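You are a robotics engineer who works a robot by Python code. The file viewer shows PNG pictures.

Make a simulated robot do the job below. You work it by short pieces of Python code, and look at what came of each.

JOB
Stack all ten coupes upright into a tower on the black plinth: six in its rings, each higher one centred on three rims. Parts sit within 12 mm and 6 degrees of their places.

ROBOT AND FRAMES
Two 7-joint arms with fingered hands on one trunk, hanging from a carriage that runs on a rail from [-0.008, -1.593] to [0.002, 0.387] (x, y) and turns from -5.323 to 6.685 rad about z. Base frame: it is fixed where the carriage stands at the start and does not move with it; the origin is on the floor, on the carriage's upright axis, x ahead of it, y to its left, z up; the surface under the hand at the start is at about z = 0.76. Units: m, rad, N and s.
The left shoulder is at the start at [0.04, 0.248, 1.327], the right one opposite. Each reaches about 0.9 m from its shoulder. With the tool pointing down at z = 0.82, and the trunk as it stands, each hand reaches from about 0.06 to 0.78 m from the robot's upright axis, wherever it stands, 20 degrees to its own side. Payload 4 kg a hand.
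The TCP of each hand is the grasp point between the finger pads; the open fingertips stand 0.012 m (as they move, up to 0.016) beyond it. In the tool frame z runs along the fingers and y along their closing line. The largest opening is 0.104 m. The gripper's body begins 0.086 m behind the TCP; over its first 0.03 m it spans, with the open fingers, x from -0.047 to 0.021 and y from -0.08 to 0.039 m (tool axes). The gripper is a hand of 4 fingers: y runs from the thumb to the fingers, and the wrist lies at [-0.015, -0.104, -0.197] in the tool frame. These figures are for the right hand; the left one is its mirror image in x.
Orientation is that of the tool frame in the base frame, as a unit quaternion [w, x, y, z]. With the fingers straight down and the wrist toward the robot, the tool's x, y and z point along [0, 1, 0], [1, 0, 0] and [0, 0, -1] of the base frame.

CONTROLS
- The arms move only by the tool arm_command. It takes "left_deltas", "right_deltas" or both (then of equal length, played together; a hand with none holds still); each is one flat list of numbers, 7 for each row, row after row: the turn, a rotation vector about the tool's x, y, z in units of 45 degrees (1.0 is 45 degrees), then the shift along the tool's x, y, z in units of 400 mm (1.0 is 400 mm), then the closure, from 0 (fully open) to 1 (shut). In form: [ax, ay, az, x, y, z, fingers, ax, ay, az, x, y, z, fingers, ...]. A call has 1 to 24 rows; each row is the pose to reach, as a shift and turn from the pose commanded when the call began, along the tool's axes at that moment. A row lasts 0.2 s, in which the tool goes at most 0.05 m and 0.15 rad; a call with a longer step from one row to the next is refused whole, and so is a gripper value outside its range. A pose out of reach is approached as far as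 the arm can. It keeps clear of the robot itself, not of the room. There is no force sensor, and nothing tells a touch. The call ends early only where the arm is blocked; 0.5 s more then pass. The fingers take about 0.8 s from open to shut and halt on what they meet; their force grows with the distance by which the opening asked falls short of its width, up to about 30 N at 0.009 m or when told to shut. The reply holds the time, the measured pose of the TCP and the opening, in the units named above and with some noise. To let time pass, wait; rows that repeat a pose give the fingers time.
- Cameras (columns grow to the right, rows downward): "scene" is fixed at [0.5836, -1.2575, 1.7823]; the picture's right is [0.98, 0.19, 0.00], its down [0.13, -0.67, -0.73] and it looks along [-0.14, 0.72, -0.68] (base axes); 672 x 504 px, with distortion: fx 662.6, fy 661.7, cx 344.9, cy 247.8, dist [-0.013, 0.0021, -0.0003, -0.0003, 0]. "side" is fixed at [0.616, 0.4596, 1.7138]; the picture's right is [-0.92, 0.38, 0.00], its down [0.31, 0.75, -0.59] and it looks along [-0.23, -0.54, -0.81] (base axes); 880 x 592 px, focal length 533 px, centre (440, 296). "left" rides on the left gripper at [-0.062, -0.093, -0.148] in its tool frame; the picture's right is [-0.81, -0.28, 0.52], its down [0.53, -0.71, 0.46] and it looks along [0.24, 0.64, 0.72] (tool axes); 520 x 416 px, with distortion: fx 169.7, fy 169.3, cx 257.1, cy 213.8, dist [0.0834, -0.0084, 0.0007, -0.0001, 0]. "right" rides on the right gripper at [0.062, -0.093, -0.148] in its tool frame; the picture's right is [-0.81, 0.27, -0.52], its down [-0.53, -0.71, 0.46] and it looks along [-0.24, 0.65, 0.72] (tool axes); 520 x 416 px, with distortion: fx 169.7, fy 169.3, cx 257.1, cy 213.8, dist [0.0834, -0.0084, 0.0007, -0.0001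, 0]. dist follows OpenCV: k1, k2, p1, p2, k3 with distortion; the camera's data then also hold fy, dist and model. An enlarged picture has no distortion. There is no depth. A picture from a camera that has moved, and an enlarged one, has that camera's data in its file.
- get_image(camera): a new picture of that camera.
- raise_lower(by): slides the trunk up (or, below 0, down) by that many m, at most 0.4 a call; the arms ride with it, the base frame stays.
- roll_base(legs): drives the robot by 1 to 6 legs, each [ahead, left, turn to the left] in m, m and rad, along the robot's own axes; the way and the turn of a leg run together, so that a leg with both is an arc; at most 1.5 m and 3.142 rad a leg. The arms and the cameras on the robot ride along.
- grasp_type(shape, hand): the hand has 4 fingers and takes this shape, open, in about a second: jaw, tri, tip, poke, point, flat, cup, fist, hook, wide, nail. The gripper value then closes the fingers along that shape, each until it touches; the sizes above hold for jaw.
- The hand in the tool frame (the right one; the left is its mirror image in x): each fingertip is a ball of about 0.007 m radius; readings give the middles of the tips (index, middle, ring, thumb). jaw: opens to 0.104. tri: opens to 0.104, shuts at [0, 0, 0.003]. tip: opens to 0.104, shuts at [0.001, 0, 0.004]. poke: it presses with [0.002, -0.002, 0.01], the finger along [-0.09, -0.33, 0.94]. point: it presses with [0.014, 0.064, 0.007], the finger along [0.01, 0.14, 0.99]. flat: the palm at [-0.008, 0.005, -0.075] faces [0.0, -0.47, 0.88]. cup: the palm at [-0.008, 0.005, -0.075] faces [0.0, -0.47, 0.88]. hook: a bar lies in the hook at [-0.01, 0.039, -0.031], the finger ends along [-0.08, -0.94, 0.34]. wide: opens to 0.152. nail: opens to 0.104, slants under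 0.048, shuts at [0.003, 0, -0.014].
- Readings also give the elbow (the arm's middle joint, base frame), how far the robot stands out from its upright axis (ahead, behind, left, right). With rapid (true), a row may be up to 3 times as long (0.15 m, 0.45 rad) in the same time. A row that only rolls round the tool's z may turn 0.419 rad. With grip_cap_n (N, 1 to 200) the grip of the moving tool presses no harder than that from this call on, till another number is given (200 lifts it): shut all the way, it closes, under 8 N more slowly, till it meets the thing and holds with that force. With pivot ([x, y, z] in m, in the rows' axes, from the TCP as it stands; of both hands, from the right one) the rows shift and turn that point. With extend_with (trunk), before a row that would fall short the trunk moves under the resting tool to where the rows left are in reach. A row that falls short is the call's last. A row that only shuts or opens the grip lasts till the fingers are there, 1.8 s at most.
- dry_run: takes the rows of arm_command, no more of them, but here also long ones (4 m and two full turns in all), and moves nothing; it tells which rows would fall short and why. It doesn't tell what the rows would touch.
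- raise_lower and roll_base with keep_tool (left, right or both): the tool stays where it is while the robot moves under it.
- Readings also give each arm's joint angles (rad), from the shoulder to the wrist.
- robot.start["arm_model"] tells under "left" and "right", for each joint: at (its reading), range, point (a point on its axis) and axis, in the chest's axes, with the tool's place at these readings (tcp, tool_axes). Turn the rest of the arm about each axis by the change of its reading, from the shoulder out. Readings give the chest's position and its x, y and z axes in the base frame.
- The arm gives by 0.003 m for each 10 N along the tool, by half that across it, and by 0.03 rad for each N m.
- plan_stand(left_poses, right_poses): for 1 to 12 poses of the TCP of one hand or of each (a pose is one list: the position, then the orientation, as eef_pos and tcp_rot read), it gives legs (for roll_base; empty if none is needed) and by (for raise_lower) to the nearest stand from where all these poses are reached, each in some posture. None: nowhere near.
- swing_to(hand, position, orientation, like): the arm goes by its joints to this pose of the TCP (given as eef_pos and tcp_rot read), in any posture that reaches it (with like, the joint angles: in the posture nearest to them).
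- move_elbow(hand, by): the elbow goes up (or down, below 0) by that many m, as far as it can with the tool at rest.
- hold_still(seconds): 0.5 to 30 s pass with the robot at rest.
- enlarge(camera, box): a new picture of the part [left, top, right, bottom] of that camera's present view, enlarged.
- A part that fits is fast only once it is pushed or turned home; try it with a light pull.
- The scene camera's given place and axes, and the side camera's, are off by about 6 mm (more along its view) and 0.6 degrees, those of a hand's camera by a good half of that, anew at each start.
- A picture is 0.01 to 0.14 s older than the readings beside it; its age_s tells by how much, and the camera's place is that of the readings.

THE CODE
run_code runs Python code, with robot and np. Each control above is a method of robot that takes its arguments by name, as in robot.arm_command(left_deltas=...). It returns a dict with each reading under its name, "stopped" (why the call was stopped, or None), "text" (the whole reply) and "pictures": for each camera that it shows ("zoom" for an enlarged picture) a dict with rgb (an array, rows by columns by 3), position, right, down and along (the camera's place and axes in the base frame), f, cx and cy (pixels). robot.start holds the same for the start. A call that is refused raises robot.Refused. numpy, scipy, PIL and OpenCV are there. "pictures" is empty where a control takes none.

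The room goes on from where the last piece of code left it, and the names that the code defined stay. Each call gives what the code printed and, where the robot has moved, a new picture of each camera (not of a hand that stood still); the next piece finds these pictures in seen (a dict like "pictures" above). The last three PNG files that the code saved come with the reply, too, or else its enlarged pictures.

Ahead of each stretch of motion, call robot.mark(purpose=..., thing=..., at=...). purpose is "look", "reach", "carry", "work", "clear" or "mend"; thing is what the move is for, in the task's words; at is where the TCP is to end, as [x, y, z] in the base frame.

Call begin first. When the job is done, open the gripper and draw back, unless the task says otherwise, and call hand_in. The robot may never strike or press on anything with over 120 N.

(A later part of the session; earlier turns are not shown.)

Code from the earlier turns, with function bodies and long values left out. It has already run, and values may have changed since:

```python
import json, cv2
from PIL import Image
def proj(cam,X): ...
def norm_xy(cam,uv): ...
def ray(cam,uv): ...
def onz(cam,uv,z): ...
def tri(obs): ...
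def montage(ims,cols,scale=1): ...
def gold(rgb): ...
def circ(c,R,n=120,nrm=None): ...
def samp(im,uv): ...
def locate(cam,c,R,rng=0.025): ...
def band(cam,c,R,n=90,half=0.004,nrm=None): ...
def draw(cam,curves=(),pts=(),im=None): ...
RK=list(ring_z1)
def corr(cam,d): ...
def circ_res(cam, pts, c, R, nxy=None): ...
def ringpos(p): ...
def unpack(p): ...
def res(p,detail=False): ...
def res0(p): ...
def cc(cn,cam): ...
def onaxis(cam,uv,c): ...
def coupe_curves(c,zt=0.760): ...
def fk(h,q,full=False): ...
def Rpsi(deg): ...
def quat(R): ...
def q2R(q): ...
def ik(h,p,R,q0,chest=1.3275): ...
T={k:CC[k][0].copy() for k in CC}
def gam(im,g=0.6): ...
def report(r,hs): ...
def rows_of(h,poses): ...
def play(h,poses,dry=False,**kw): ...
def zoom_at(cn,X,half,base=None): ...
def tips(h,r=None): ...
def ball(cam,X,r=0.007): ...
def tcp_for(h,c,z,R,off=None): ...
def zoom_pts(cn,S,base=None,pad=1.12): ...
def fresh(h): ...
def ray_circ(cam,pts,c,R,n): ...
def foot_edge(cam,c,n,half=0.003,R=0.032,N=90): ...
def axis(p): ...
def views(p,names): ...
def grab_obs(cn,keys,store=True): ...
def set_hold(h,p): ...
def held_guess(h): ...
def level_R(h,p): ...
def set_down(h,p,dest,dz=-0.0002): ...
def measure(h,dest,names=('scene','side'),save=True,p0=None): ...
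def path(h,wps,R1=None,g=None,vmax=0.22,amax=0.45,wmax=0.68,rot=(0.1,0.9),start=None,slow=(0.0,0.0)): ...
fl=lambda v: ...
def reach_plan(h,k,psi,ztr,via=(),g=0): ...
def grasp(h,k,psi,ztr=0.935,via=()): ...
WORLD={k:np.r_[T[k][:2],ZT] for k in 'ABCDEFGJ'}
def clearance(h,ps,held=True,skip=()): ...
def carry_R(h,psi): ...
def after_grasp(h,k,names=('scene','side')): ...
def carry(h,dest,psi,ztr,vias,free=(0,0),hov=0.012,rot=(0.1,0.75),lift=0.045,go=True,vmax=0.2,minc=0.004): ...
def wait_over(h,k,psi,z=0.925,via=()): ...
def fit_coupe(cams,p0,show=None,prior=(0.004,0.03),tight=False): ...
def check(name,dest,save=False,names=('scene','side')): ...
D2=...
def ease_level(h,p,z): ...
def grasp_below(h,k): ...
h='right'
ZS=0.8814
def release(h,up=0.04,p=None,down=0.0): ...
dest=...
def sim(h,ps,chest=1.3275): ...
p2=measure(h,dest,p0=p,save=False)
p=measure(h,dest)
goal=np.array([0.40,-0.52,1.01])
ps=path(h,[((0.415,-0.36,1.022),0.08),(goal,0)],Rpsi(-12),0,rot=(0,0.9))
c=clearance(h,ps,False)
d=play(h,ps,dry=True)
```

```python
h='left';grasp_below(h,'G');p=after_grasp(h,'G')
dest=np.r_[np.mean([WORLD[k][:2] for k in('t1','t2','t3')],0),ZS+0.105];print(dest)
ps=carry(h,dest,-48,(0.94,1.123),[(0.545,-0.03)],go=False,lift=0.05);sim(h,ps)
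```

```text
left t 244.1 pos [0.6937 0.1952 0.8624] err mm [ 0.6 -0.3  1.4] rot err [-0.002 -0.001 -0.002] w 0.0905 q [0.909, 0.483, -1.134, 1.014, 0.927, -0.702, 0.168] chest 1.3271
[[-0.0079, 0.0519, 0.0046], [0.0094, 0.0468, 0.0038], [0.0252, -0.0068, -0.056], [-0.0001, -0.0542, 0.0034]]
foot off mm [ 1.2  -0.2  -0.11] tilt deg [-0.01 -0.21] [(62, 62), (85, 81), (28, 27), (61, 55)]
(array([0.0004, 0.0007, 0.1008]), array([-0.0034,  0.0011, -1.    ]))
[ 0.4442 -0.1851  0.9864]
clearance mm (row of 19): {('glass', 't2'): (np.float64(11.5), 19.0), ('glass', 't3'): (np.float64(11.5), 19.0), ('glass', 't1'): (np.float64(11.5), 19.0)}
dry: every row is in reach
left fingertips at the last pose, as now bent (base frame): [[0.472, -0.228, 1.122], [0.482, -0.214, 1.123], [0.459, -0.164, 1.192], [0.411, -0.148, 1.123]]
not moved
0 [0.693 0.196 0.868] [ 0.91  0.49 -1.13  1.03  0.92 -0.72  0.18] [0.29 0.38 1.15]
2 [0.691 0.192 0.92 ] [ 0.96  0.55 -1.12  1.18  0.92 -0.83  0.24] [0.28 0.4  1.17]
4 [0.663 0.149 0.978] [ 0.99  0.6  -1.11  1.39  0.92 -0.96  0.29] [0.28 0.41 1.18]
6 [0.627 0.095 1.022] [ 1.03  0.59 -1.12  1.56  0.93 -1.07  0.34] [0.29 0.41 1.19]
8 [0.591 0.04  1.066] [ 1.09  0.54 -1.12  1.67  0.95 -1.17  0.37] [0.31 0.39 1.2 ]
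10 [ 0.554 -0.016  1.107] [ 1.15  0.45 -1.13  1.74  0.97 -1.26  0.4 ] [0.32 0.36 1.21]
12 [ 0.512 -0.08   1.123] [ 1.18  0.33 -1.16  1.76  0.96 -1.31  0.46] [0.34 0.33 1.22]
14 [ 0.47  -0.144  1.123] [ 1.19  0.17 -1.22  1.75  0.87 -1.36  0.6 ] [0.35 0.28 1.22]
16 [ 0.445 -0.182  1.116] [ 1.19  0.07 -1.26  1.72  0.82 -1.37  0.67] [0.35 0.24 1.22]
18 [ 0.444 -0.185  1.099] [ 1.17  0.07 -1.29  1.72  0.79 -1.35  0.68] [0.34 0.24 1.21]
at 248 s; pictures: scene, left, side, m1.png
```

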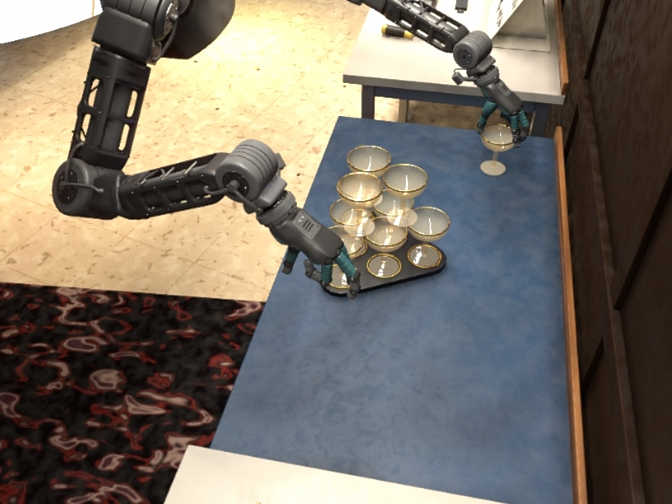

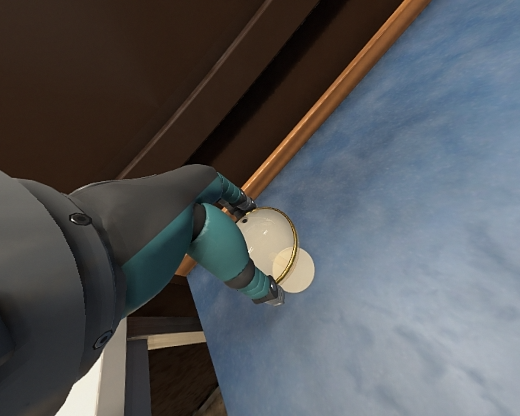

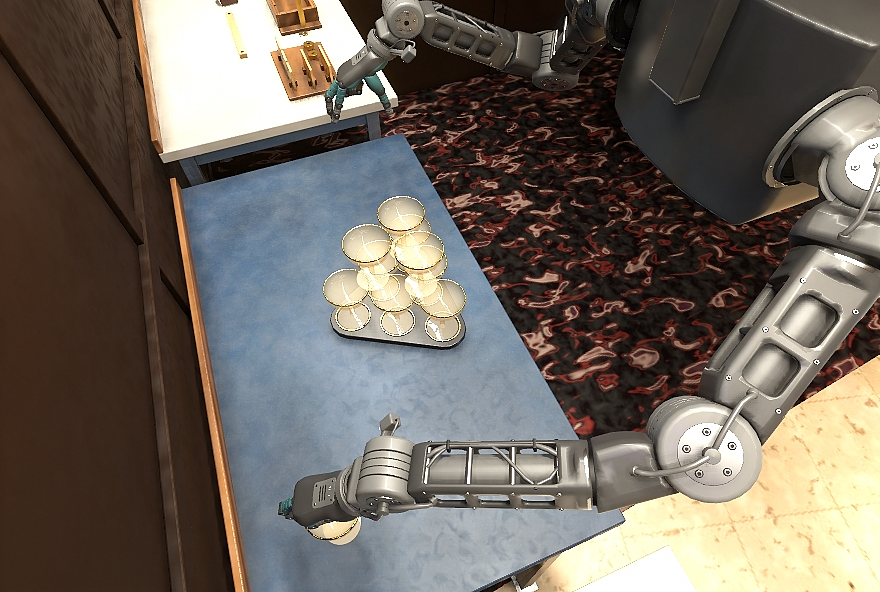

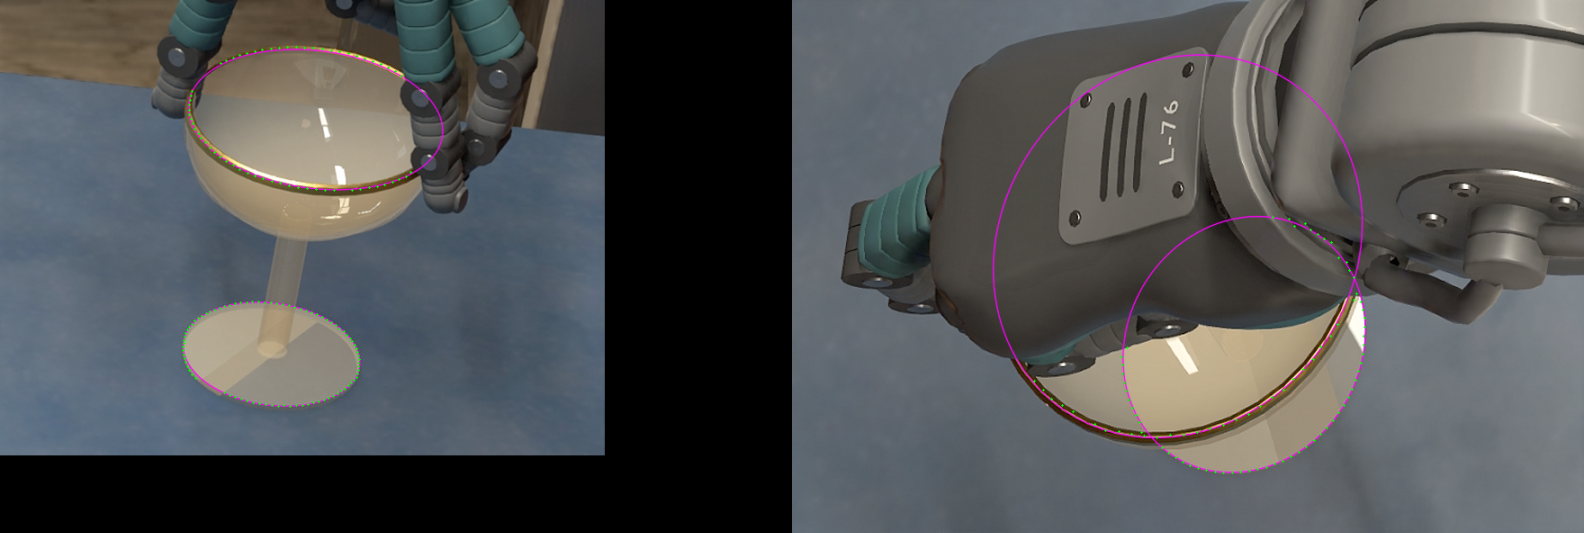

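```python
p=after_grasp(h,'G')
fresh('left');tp=tips('left');ims=[]
for cn,X in [('left',tp[:2].mean(0)),('scene',tp[:2].mean(0)),('left',tp[3]),('scene',tp[3])]:
    z=zoom_pts(cn,np.vstack([X+0.022*np.eye(3),X-0.022*np.eye(3)]));ims.append(cv2.resize(gam(z['rgb'],.6),(620,int(620*z['rgb'].shape[0]/z['rgb'].shape[1]))))
Image.fromarray(montage(ims,2,1)).save('m1.png')
```

```text
foot off mm [0.56 0.27 0.02] tilt deg [ 0.29 -0.38] [(61, 61), (71, 65), (30, 30), (59, 56)]
(array([ 0.0006, -0.0001,  0.1007]), array([-0.0045,  0.007 , -1.    ]))
at 255 s; pictures: m1.png
```

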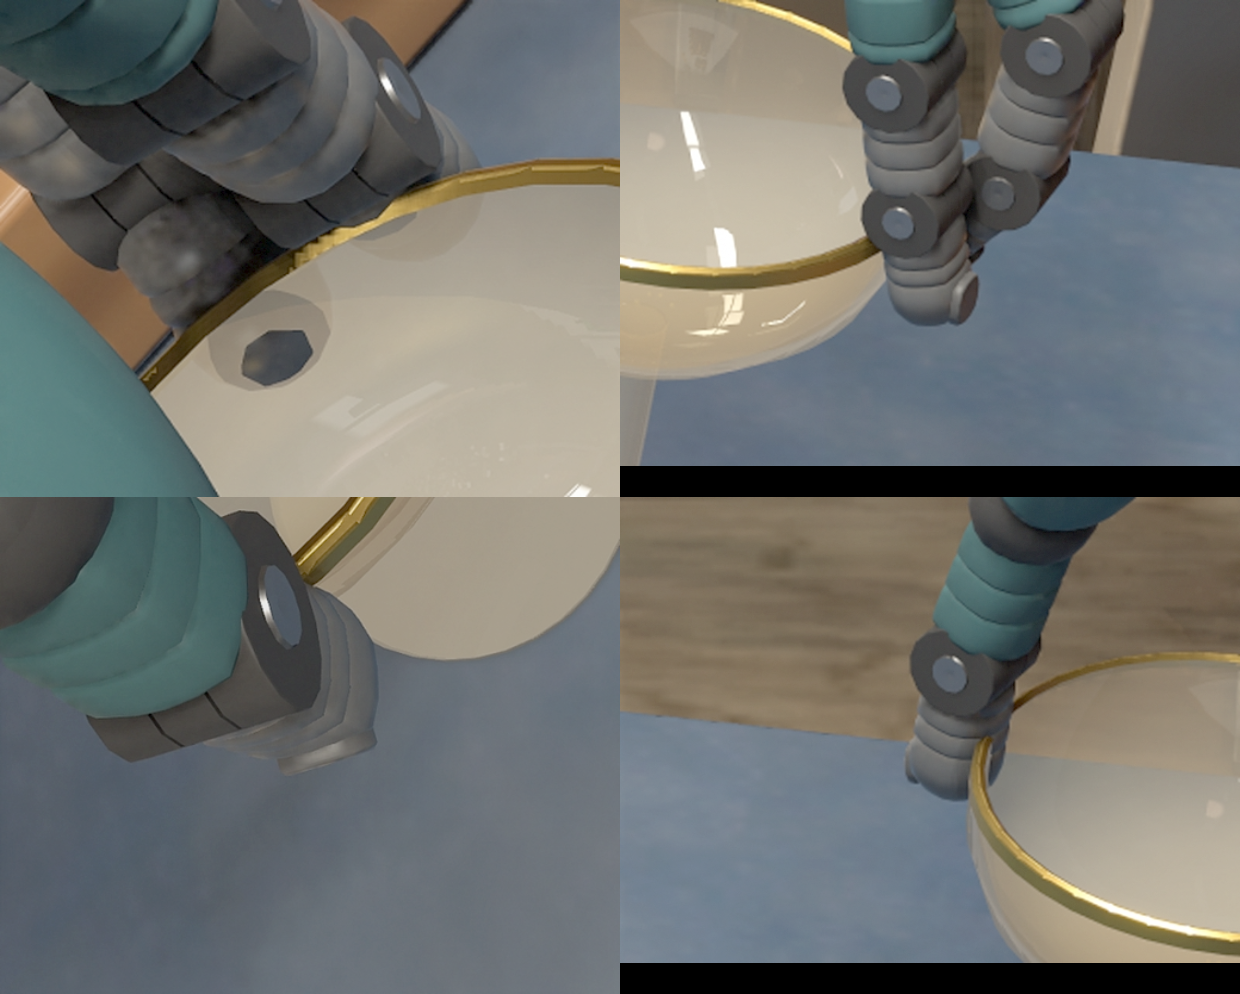

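```python
p=carry(h,dest,-48,(0.94,1.125),[(0.548,-0.022)],lift=0.05,vmax=0.18,hov=0.014)
```

```text
clearance mm (row of 21): {('glass', 't3'): (np.float64(13.5), 21.0), ('glass', 't2'): (np.float64(13.5), 21.0), ('glass', 't1'): (np.float64(13.5), 21.0)}
dry: every row is in reach
left fingertips at the last pose, as now bent (base frame): [[0.472, -0.229, 1.122], [0.482, -0.214, 1.123], [0.46, -0.165, 1.193], [0.41, -0.147, 1.124]]
left t 261.6 pos [ 0.444  -0.1846  1.0997] err mm [ 0.4  0.2 -1.4] rot err [ 0.002  0.001 -0.003] w 0.0893 q [1.183, 0.077, -1.299, 1.717, 0.799, -1.337, 0.689] chest 1.3262
[[-0.0082, 0.0503, 0.0052], [0.0094, 0.0468, 0.0038], [0.0243, -0.0036, -0.0657], [0.0002, -0.0519, 0.0026]]
foot off mm [ 1.64  3.88 12.3 ] tilt deg [-0.28 -1.42] [(46, 43), (81, 66), (48, 47), (77, 70)]
at 263 s; pictures: scene, left, side, m1.png
```

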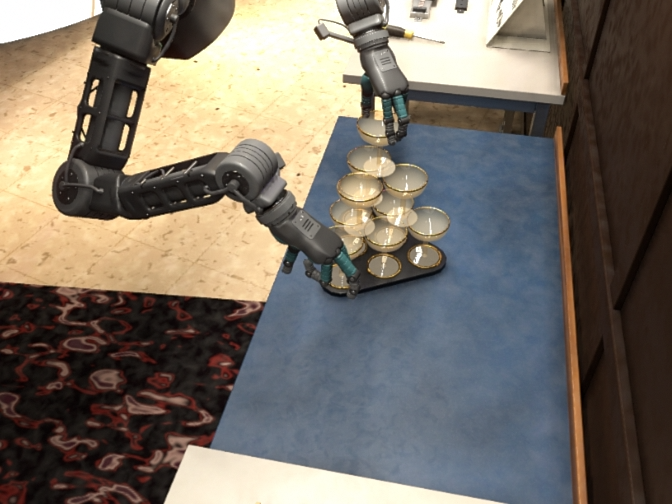

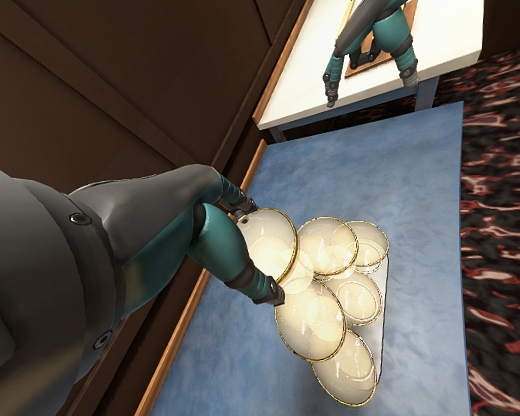

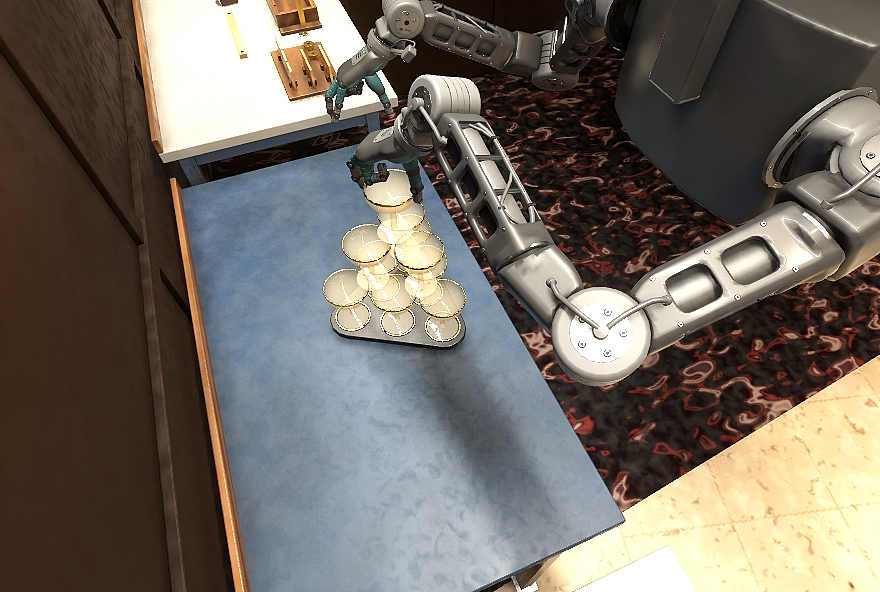

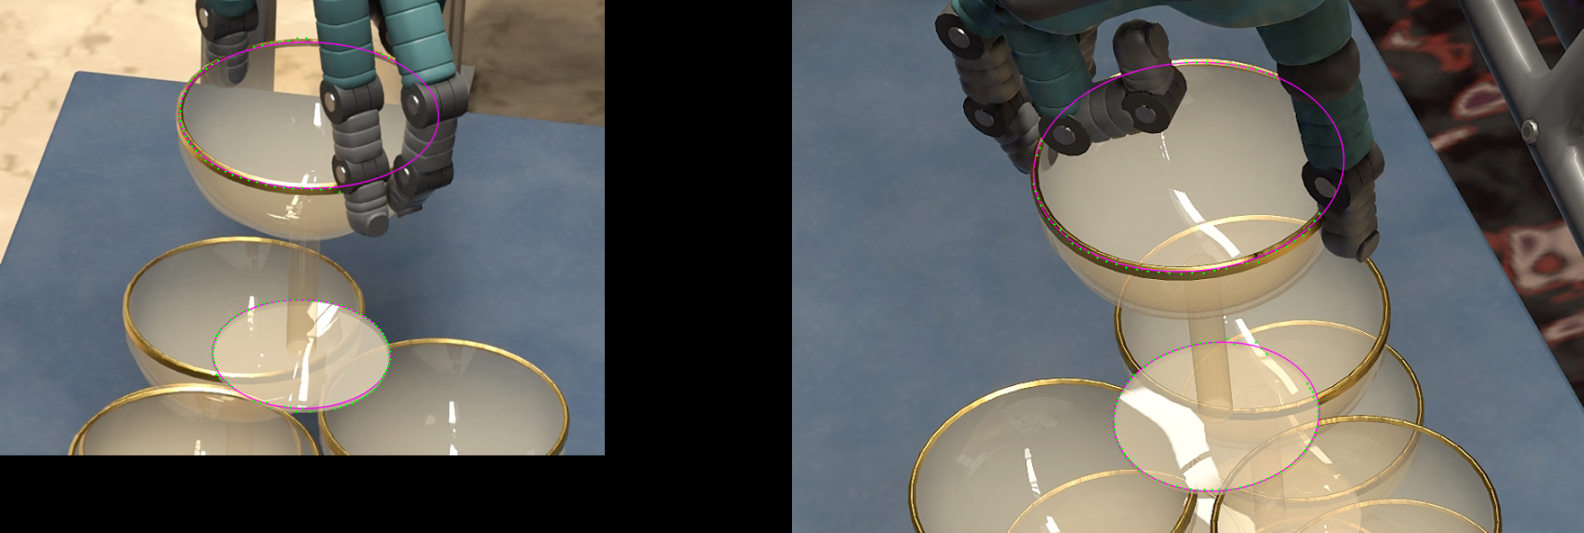

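```python
p2=measure(h,dest,p0=p,save=False)
if np.abs(p2[:3]-p[:3]).max()<0.0015:
    r=set_down(h,(p+p2)/2,dest,dz=0.0)
    p=measure(h,dest)
else: p=measure(h,dest,p0=p2)
```

```text
foot off mm [ 2.27  3.89 13.2 ] tilt deg [-0.32 -1.66] [(43, 40), (76, 62), (44, 25), (67, 31)]
left t 268.6 pos [ 0.4417 -0.1859  1.0876] err mm [-0.5  0.  -0.8] rot err [ 0.001  0.    -0.001] w 0.0868 q [1.152, 0.094, -1.307, 1.73, 0.775, -1.3, 0.698] chest 1.3262
foot off mm [-2.1  -0.71  0.94] tilt deg [0.8  0.78] [(47, 46), (78, 74), (52, 52), (79, 72)]
at 270 s; pictures: scene, left, side, m1.png
```

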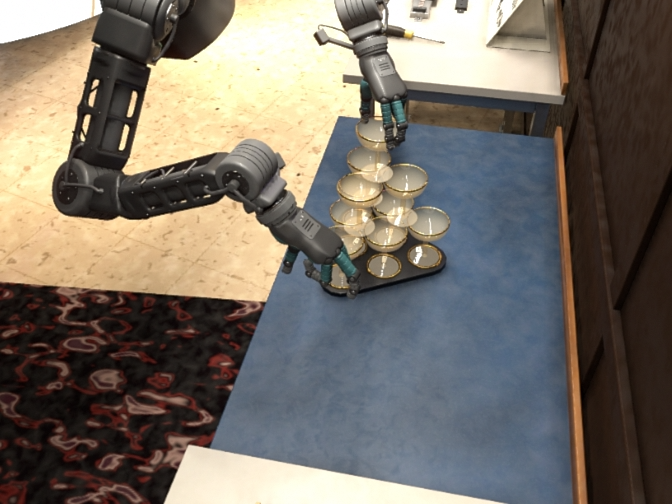

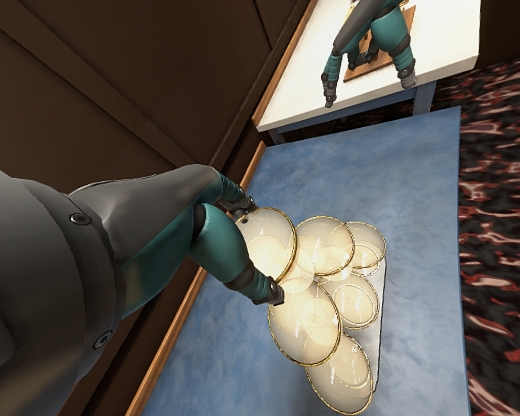

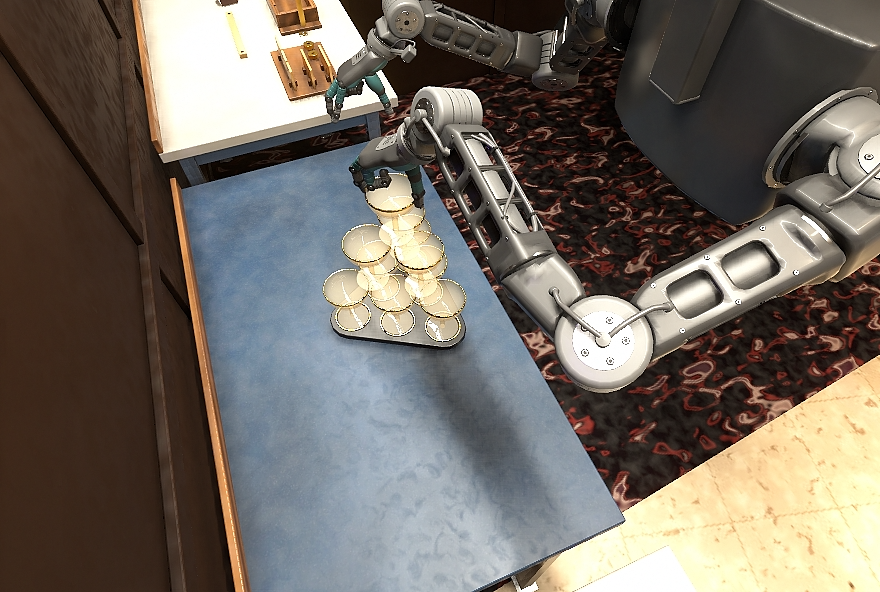

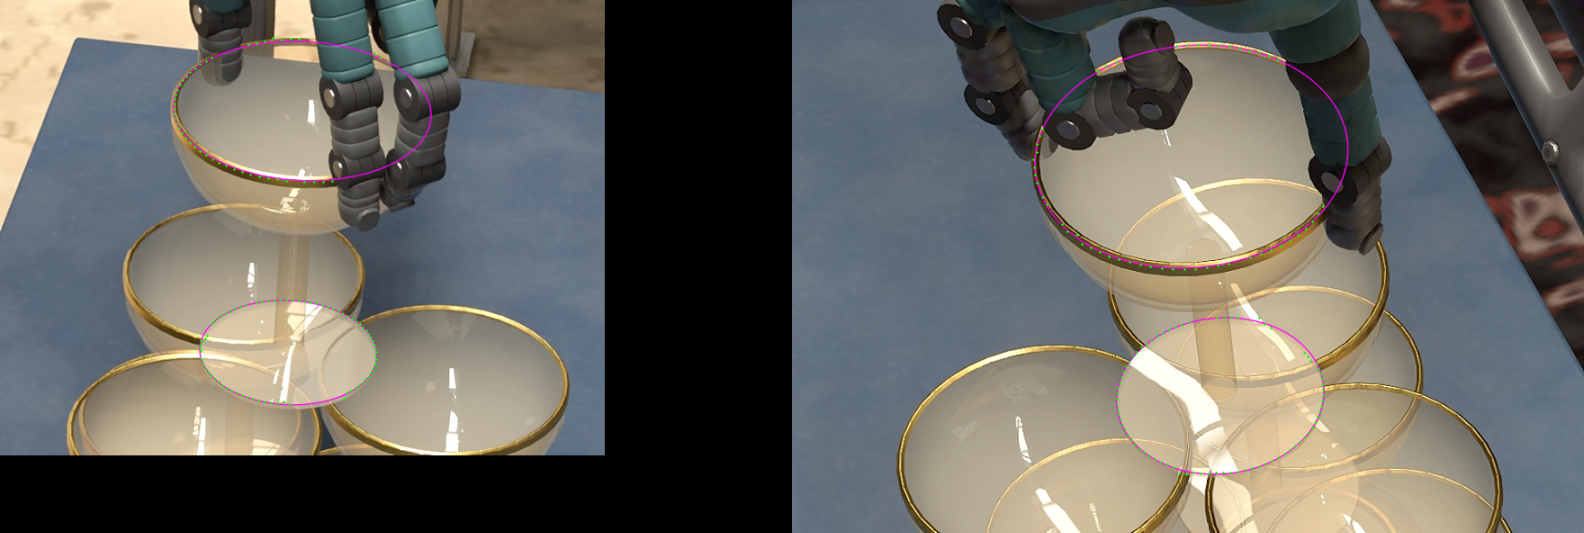

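```python
r=ease_level(h,p,dest[2]-0.0001);p=measure(h,dest)
```

```text
left t 273.3 pos [ 0.4404 -0.1876  1.0876] err mm [-0.4 -0.3  0.3] rot err [-0.001 -0.003 -0.   ] w 0.0868 q [1.157, 0.084, -1.316, 1.73, 0.759, -1.309, 0.703] chest 1.3262
foot off mm [-1.18 -0.91 -0.19] tilt deg [-0.19 -0.25] [(47, 46), (79, 70), (51, 49), (82, 69)]
at 275 s; pictures: scene, side, m1.png
```

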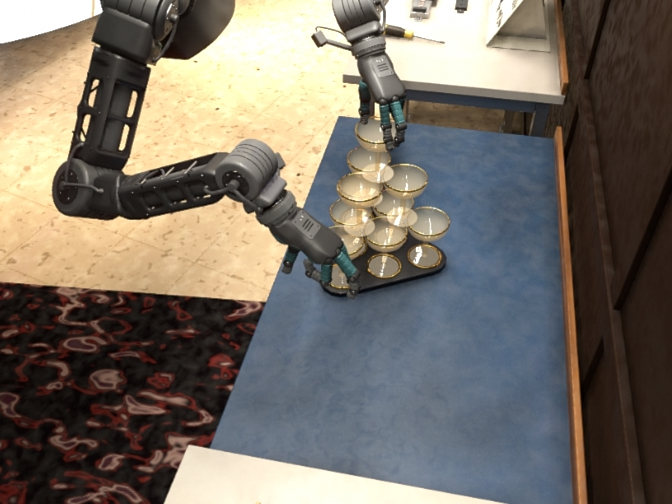

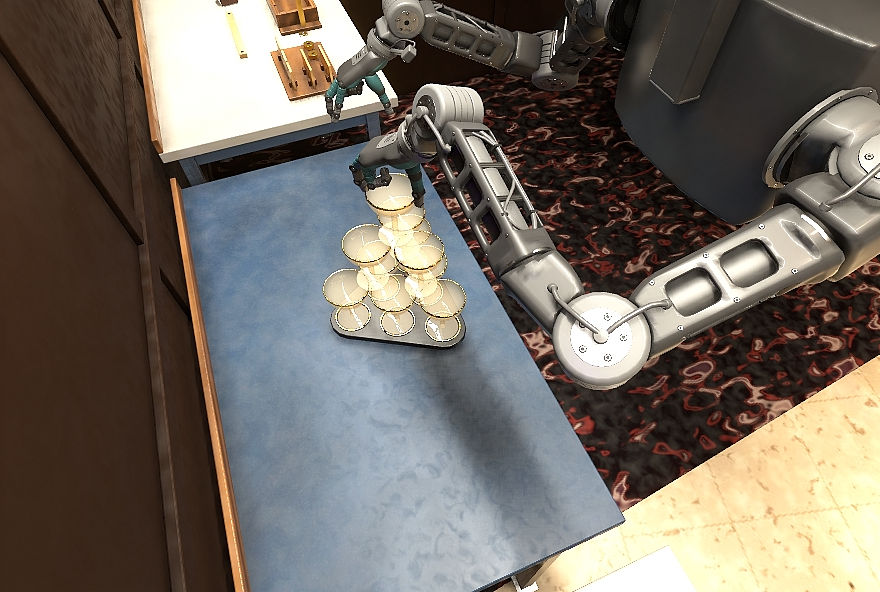

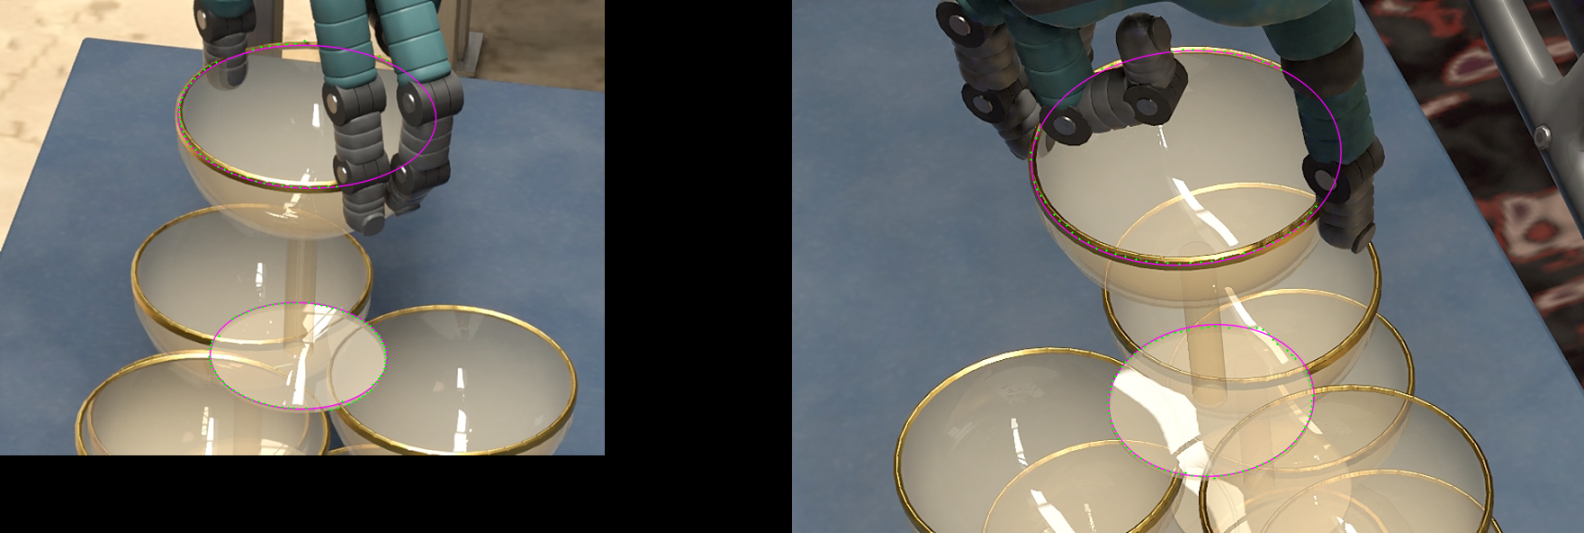

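```python
release(h,0.045,p);WORLD['top']=p[:3].copy()
goal=np.array([0.40,0.18,1.10]);ps=path(h,[((0.435,-0.04,1.135),0.1),(goal,0)],Rpsi(-30),0,rot=(0,0.9))
c=clearance(h,ps,False);d=play(h,ps,dry=True)
if c>0.015 and d['text'].startswith('every row'):
    robot.mark(purpose='clear',thing='coupe',at=fl(goal));play(h,ps)
for k in RK+['t1','t2','t3','top']:
    q=check(k,WORLD[k]);WORLD[k]=q[:3]
    print('   from its place, mm:',np.round((q[:2]-T[k][:2])*1e3,1),'z',round(q[2],4))
a=zoom_at('scene',[0.445,-0.186,0.93],0.2);b=zoom_at('side',[0.445,-0.186,0.93],0.2)
Image.fromarray(montage([a['rgb'],b['rgb']],2,1)).save('m1.png')
```

```text
left t 282.9 pos [ 0.4431 -0.1868  1.1327] err mm [ 0.  -0.6  0.4] rot err [-0.002 -0.001 -0.003] w 0.0975 q [1.227, 0.073, -1.264, 1.737, 0.833, -1.367, 0.698] chest 1.3267
[[-0.0082, 0.0565, 0.0033], [0.009, 0.0587, 0.0051], [0.0248, -0.0072, -0.0548], [-0.0001, -0.0594, 0.0024]]
clearance mm (row of 12): {('hand', 'top'): (np.float64(30.3), 1.75)}
dry: every row is in reach
left fingertips at the last pose, as now bent (base frame): [[0.446, 0.144, 1.097], [0.456, 0.158, 1.096], [0.407, 0.205, 1.155], [0.348, 0.21, 1.098]]
left t 286.7 pos [0.4008 0.1783 1.1009] err mm [ 0.8 -1.7  0.9] rot err [-0.002 -0.001 -0.003] w 0.0975 q [0.908, 1.269, -0.991, 2.48, 1.018, -1.157, 0.682] chest 1.3261
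check r1 off mm [0.15 0.15 0.26] tilt [-0.05 -0.26] [(30, 29), (31, 30), (35, 35), (68, 63)]
   from its place, mm: [-1.4  0.7] z 0.7765
check r2 off mm [ 0.06 -0.1   0.09] tilt [-0.05 -0.08] [(49, 46), (55, 55), (46, 44), (73, 71)]
   from its place, mm: [-0.1  0.2] z 0.7765
check r3 off mm [ 0.12  0.21 -0.02] tilt [ 0.07 -0.01] [(33, 25), (69, 69), (72, 71), (82, 80)]
   from its place, mm: [ 0.7 -0. ] z 0.7763
check r4 off mm [ 0.05 -0.03  0.02] tilt [-0.07 -0.13] [(52, 51), (83, 83), (31, 29), (70, 66)]
   from its place, mm: [-0.6 -0.8] z 0.7765
check r5 off mm [0.2  0.08 0.01] tilt [-0.1   0.03] [(42, 39), (77, 76), (56, 55), (69, 58)]
   from its place, mm: [ 0.5 -0.1] z 0.7764
check r6 off mm [0.06 0.07 0.11] tilt [-0.13 -0.08] [(70, 70), (90, 90), (66, 64), (75, 60)]
   from its place, mm: [-0.3  0.5] z 0.7764
check t1 off mm [0.05 0.01 0.03] tilt [-0.06 -0.09] [(70, 64), (79, 78), (54, 54), (64, 60)]
   from its place, mm: [-0.7  0.4] z 0.8814
check t2 off mm [ 0.01 -0.03  0.04] tilt [-0.03  0.08] [(66, 66), (71, 71), (67, 67), (68, 65)]
   from its place, mm: [0.1 2.9] z 0.8814
check t3 off mm [ 0.02  0.03 -0.01] tilt [-0.1  -0.02] [(68, 68), (82, 79), (70, 70), (71, 68)]
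   from its place, mm: [-0.3 -0.4] z 0.8813
check top off mm [-0.07  0.44  0.15] tilt [ 0.01 -0.  ] [(86, 86), (85, 84), (88, 88), (82, 79)]
   from its place, mm: [-1.6  0.5] z 0.9864
at 309 s; pictures: scene, left, side, m1.png
```

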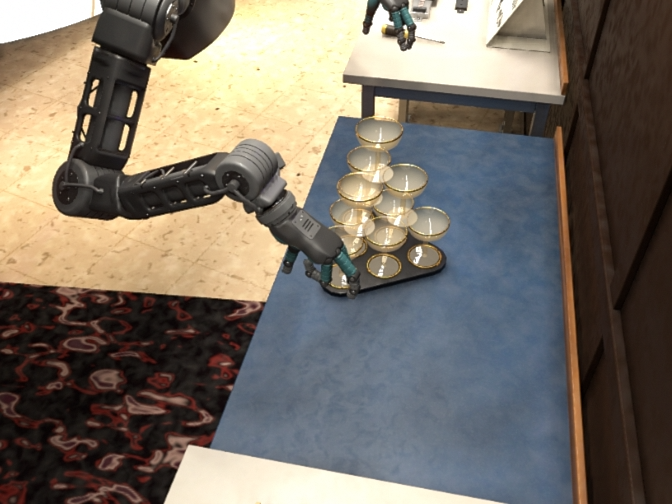

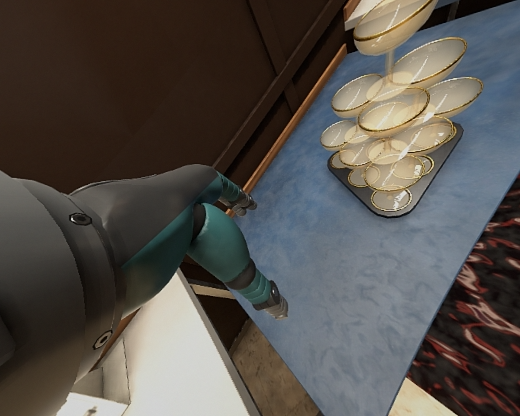

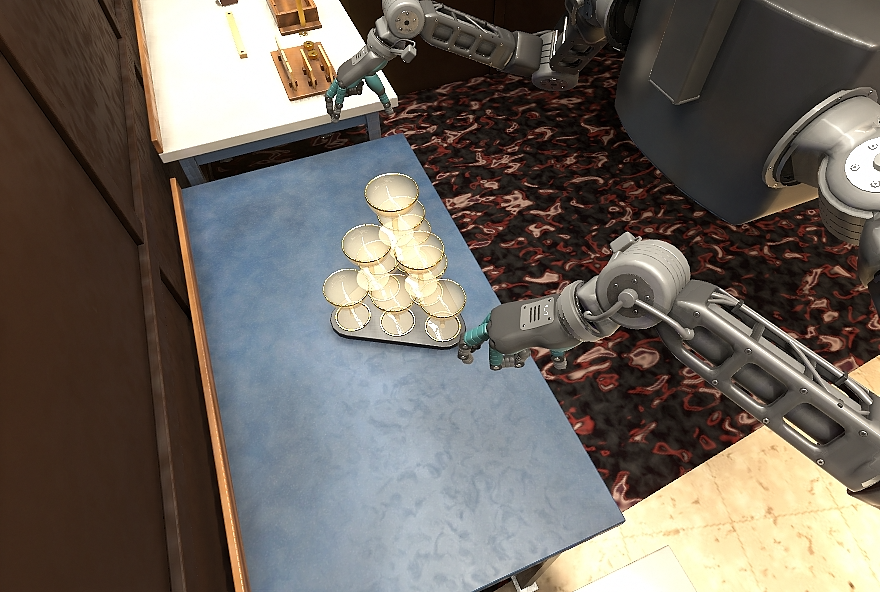

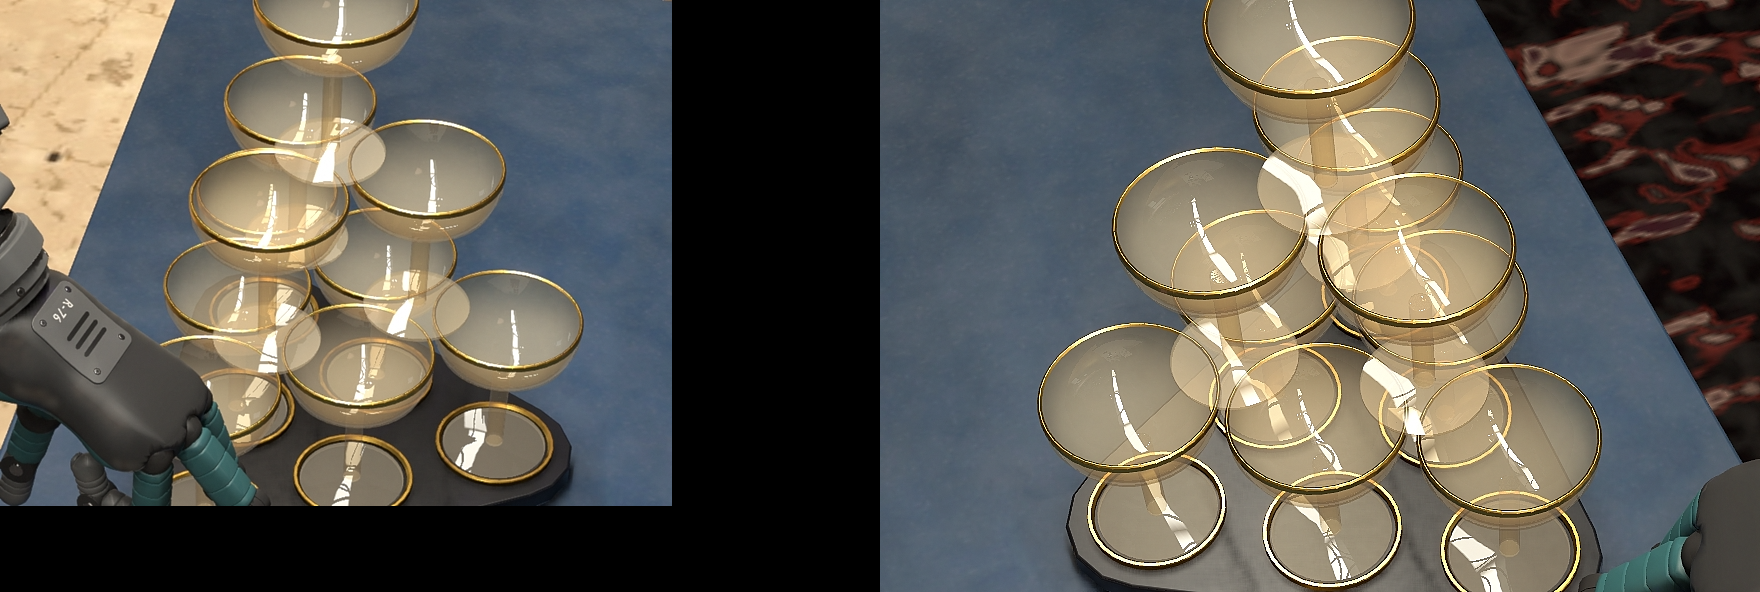

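Request:
hand_in()

```text
Handed in.
```

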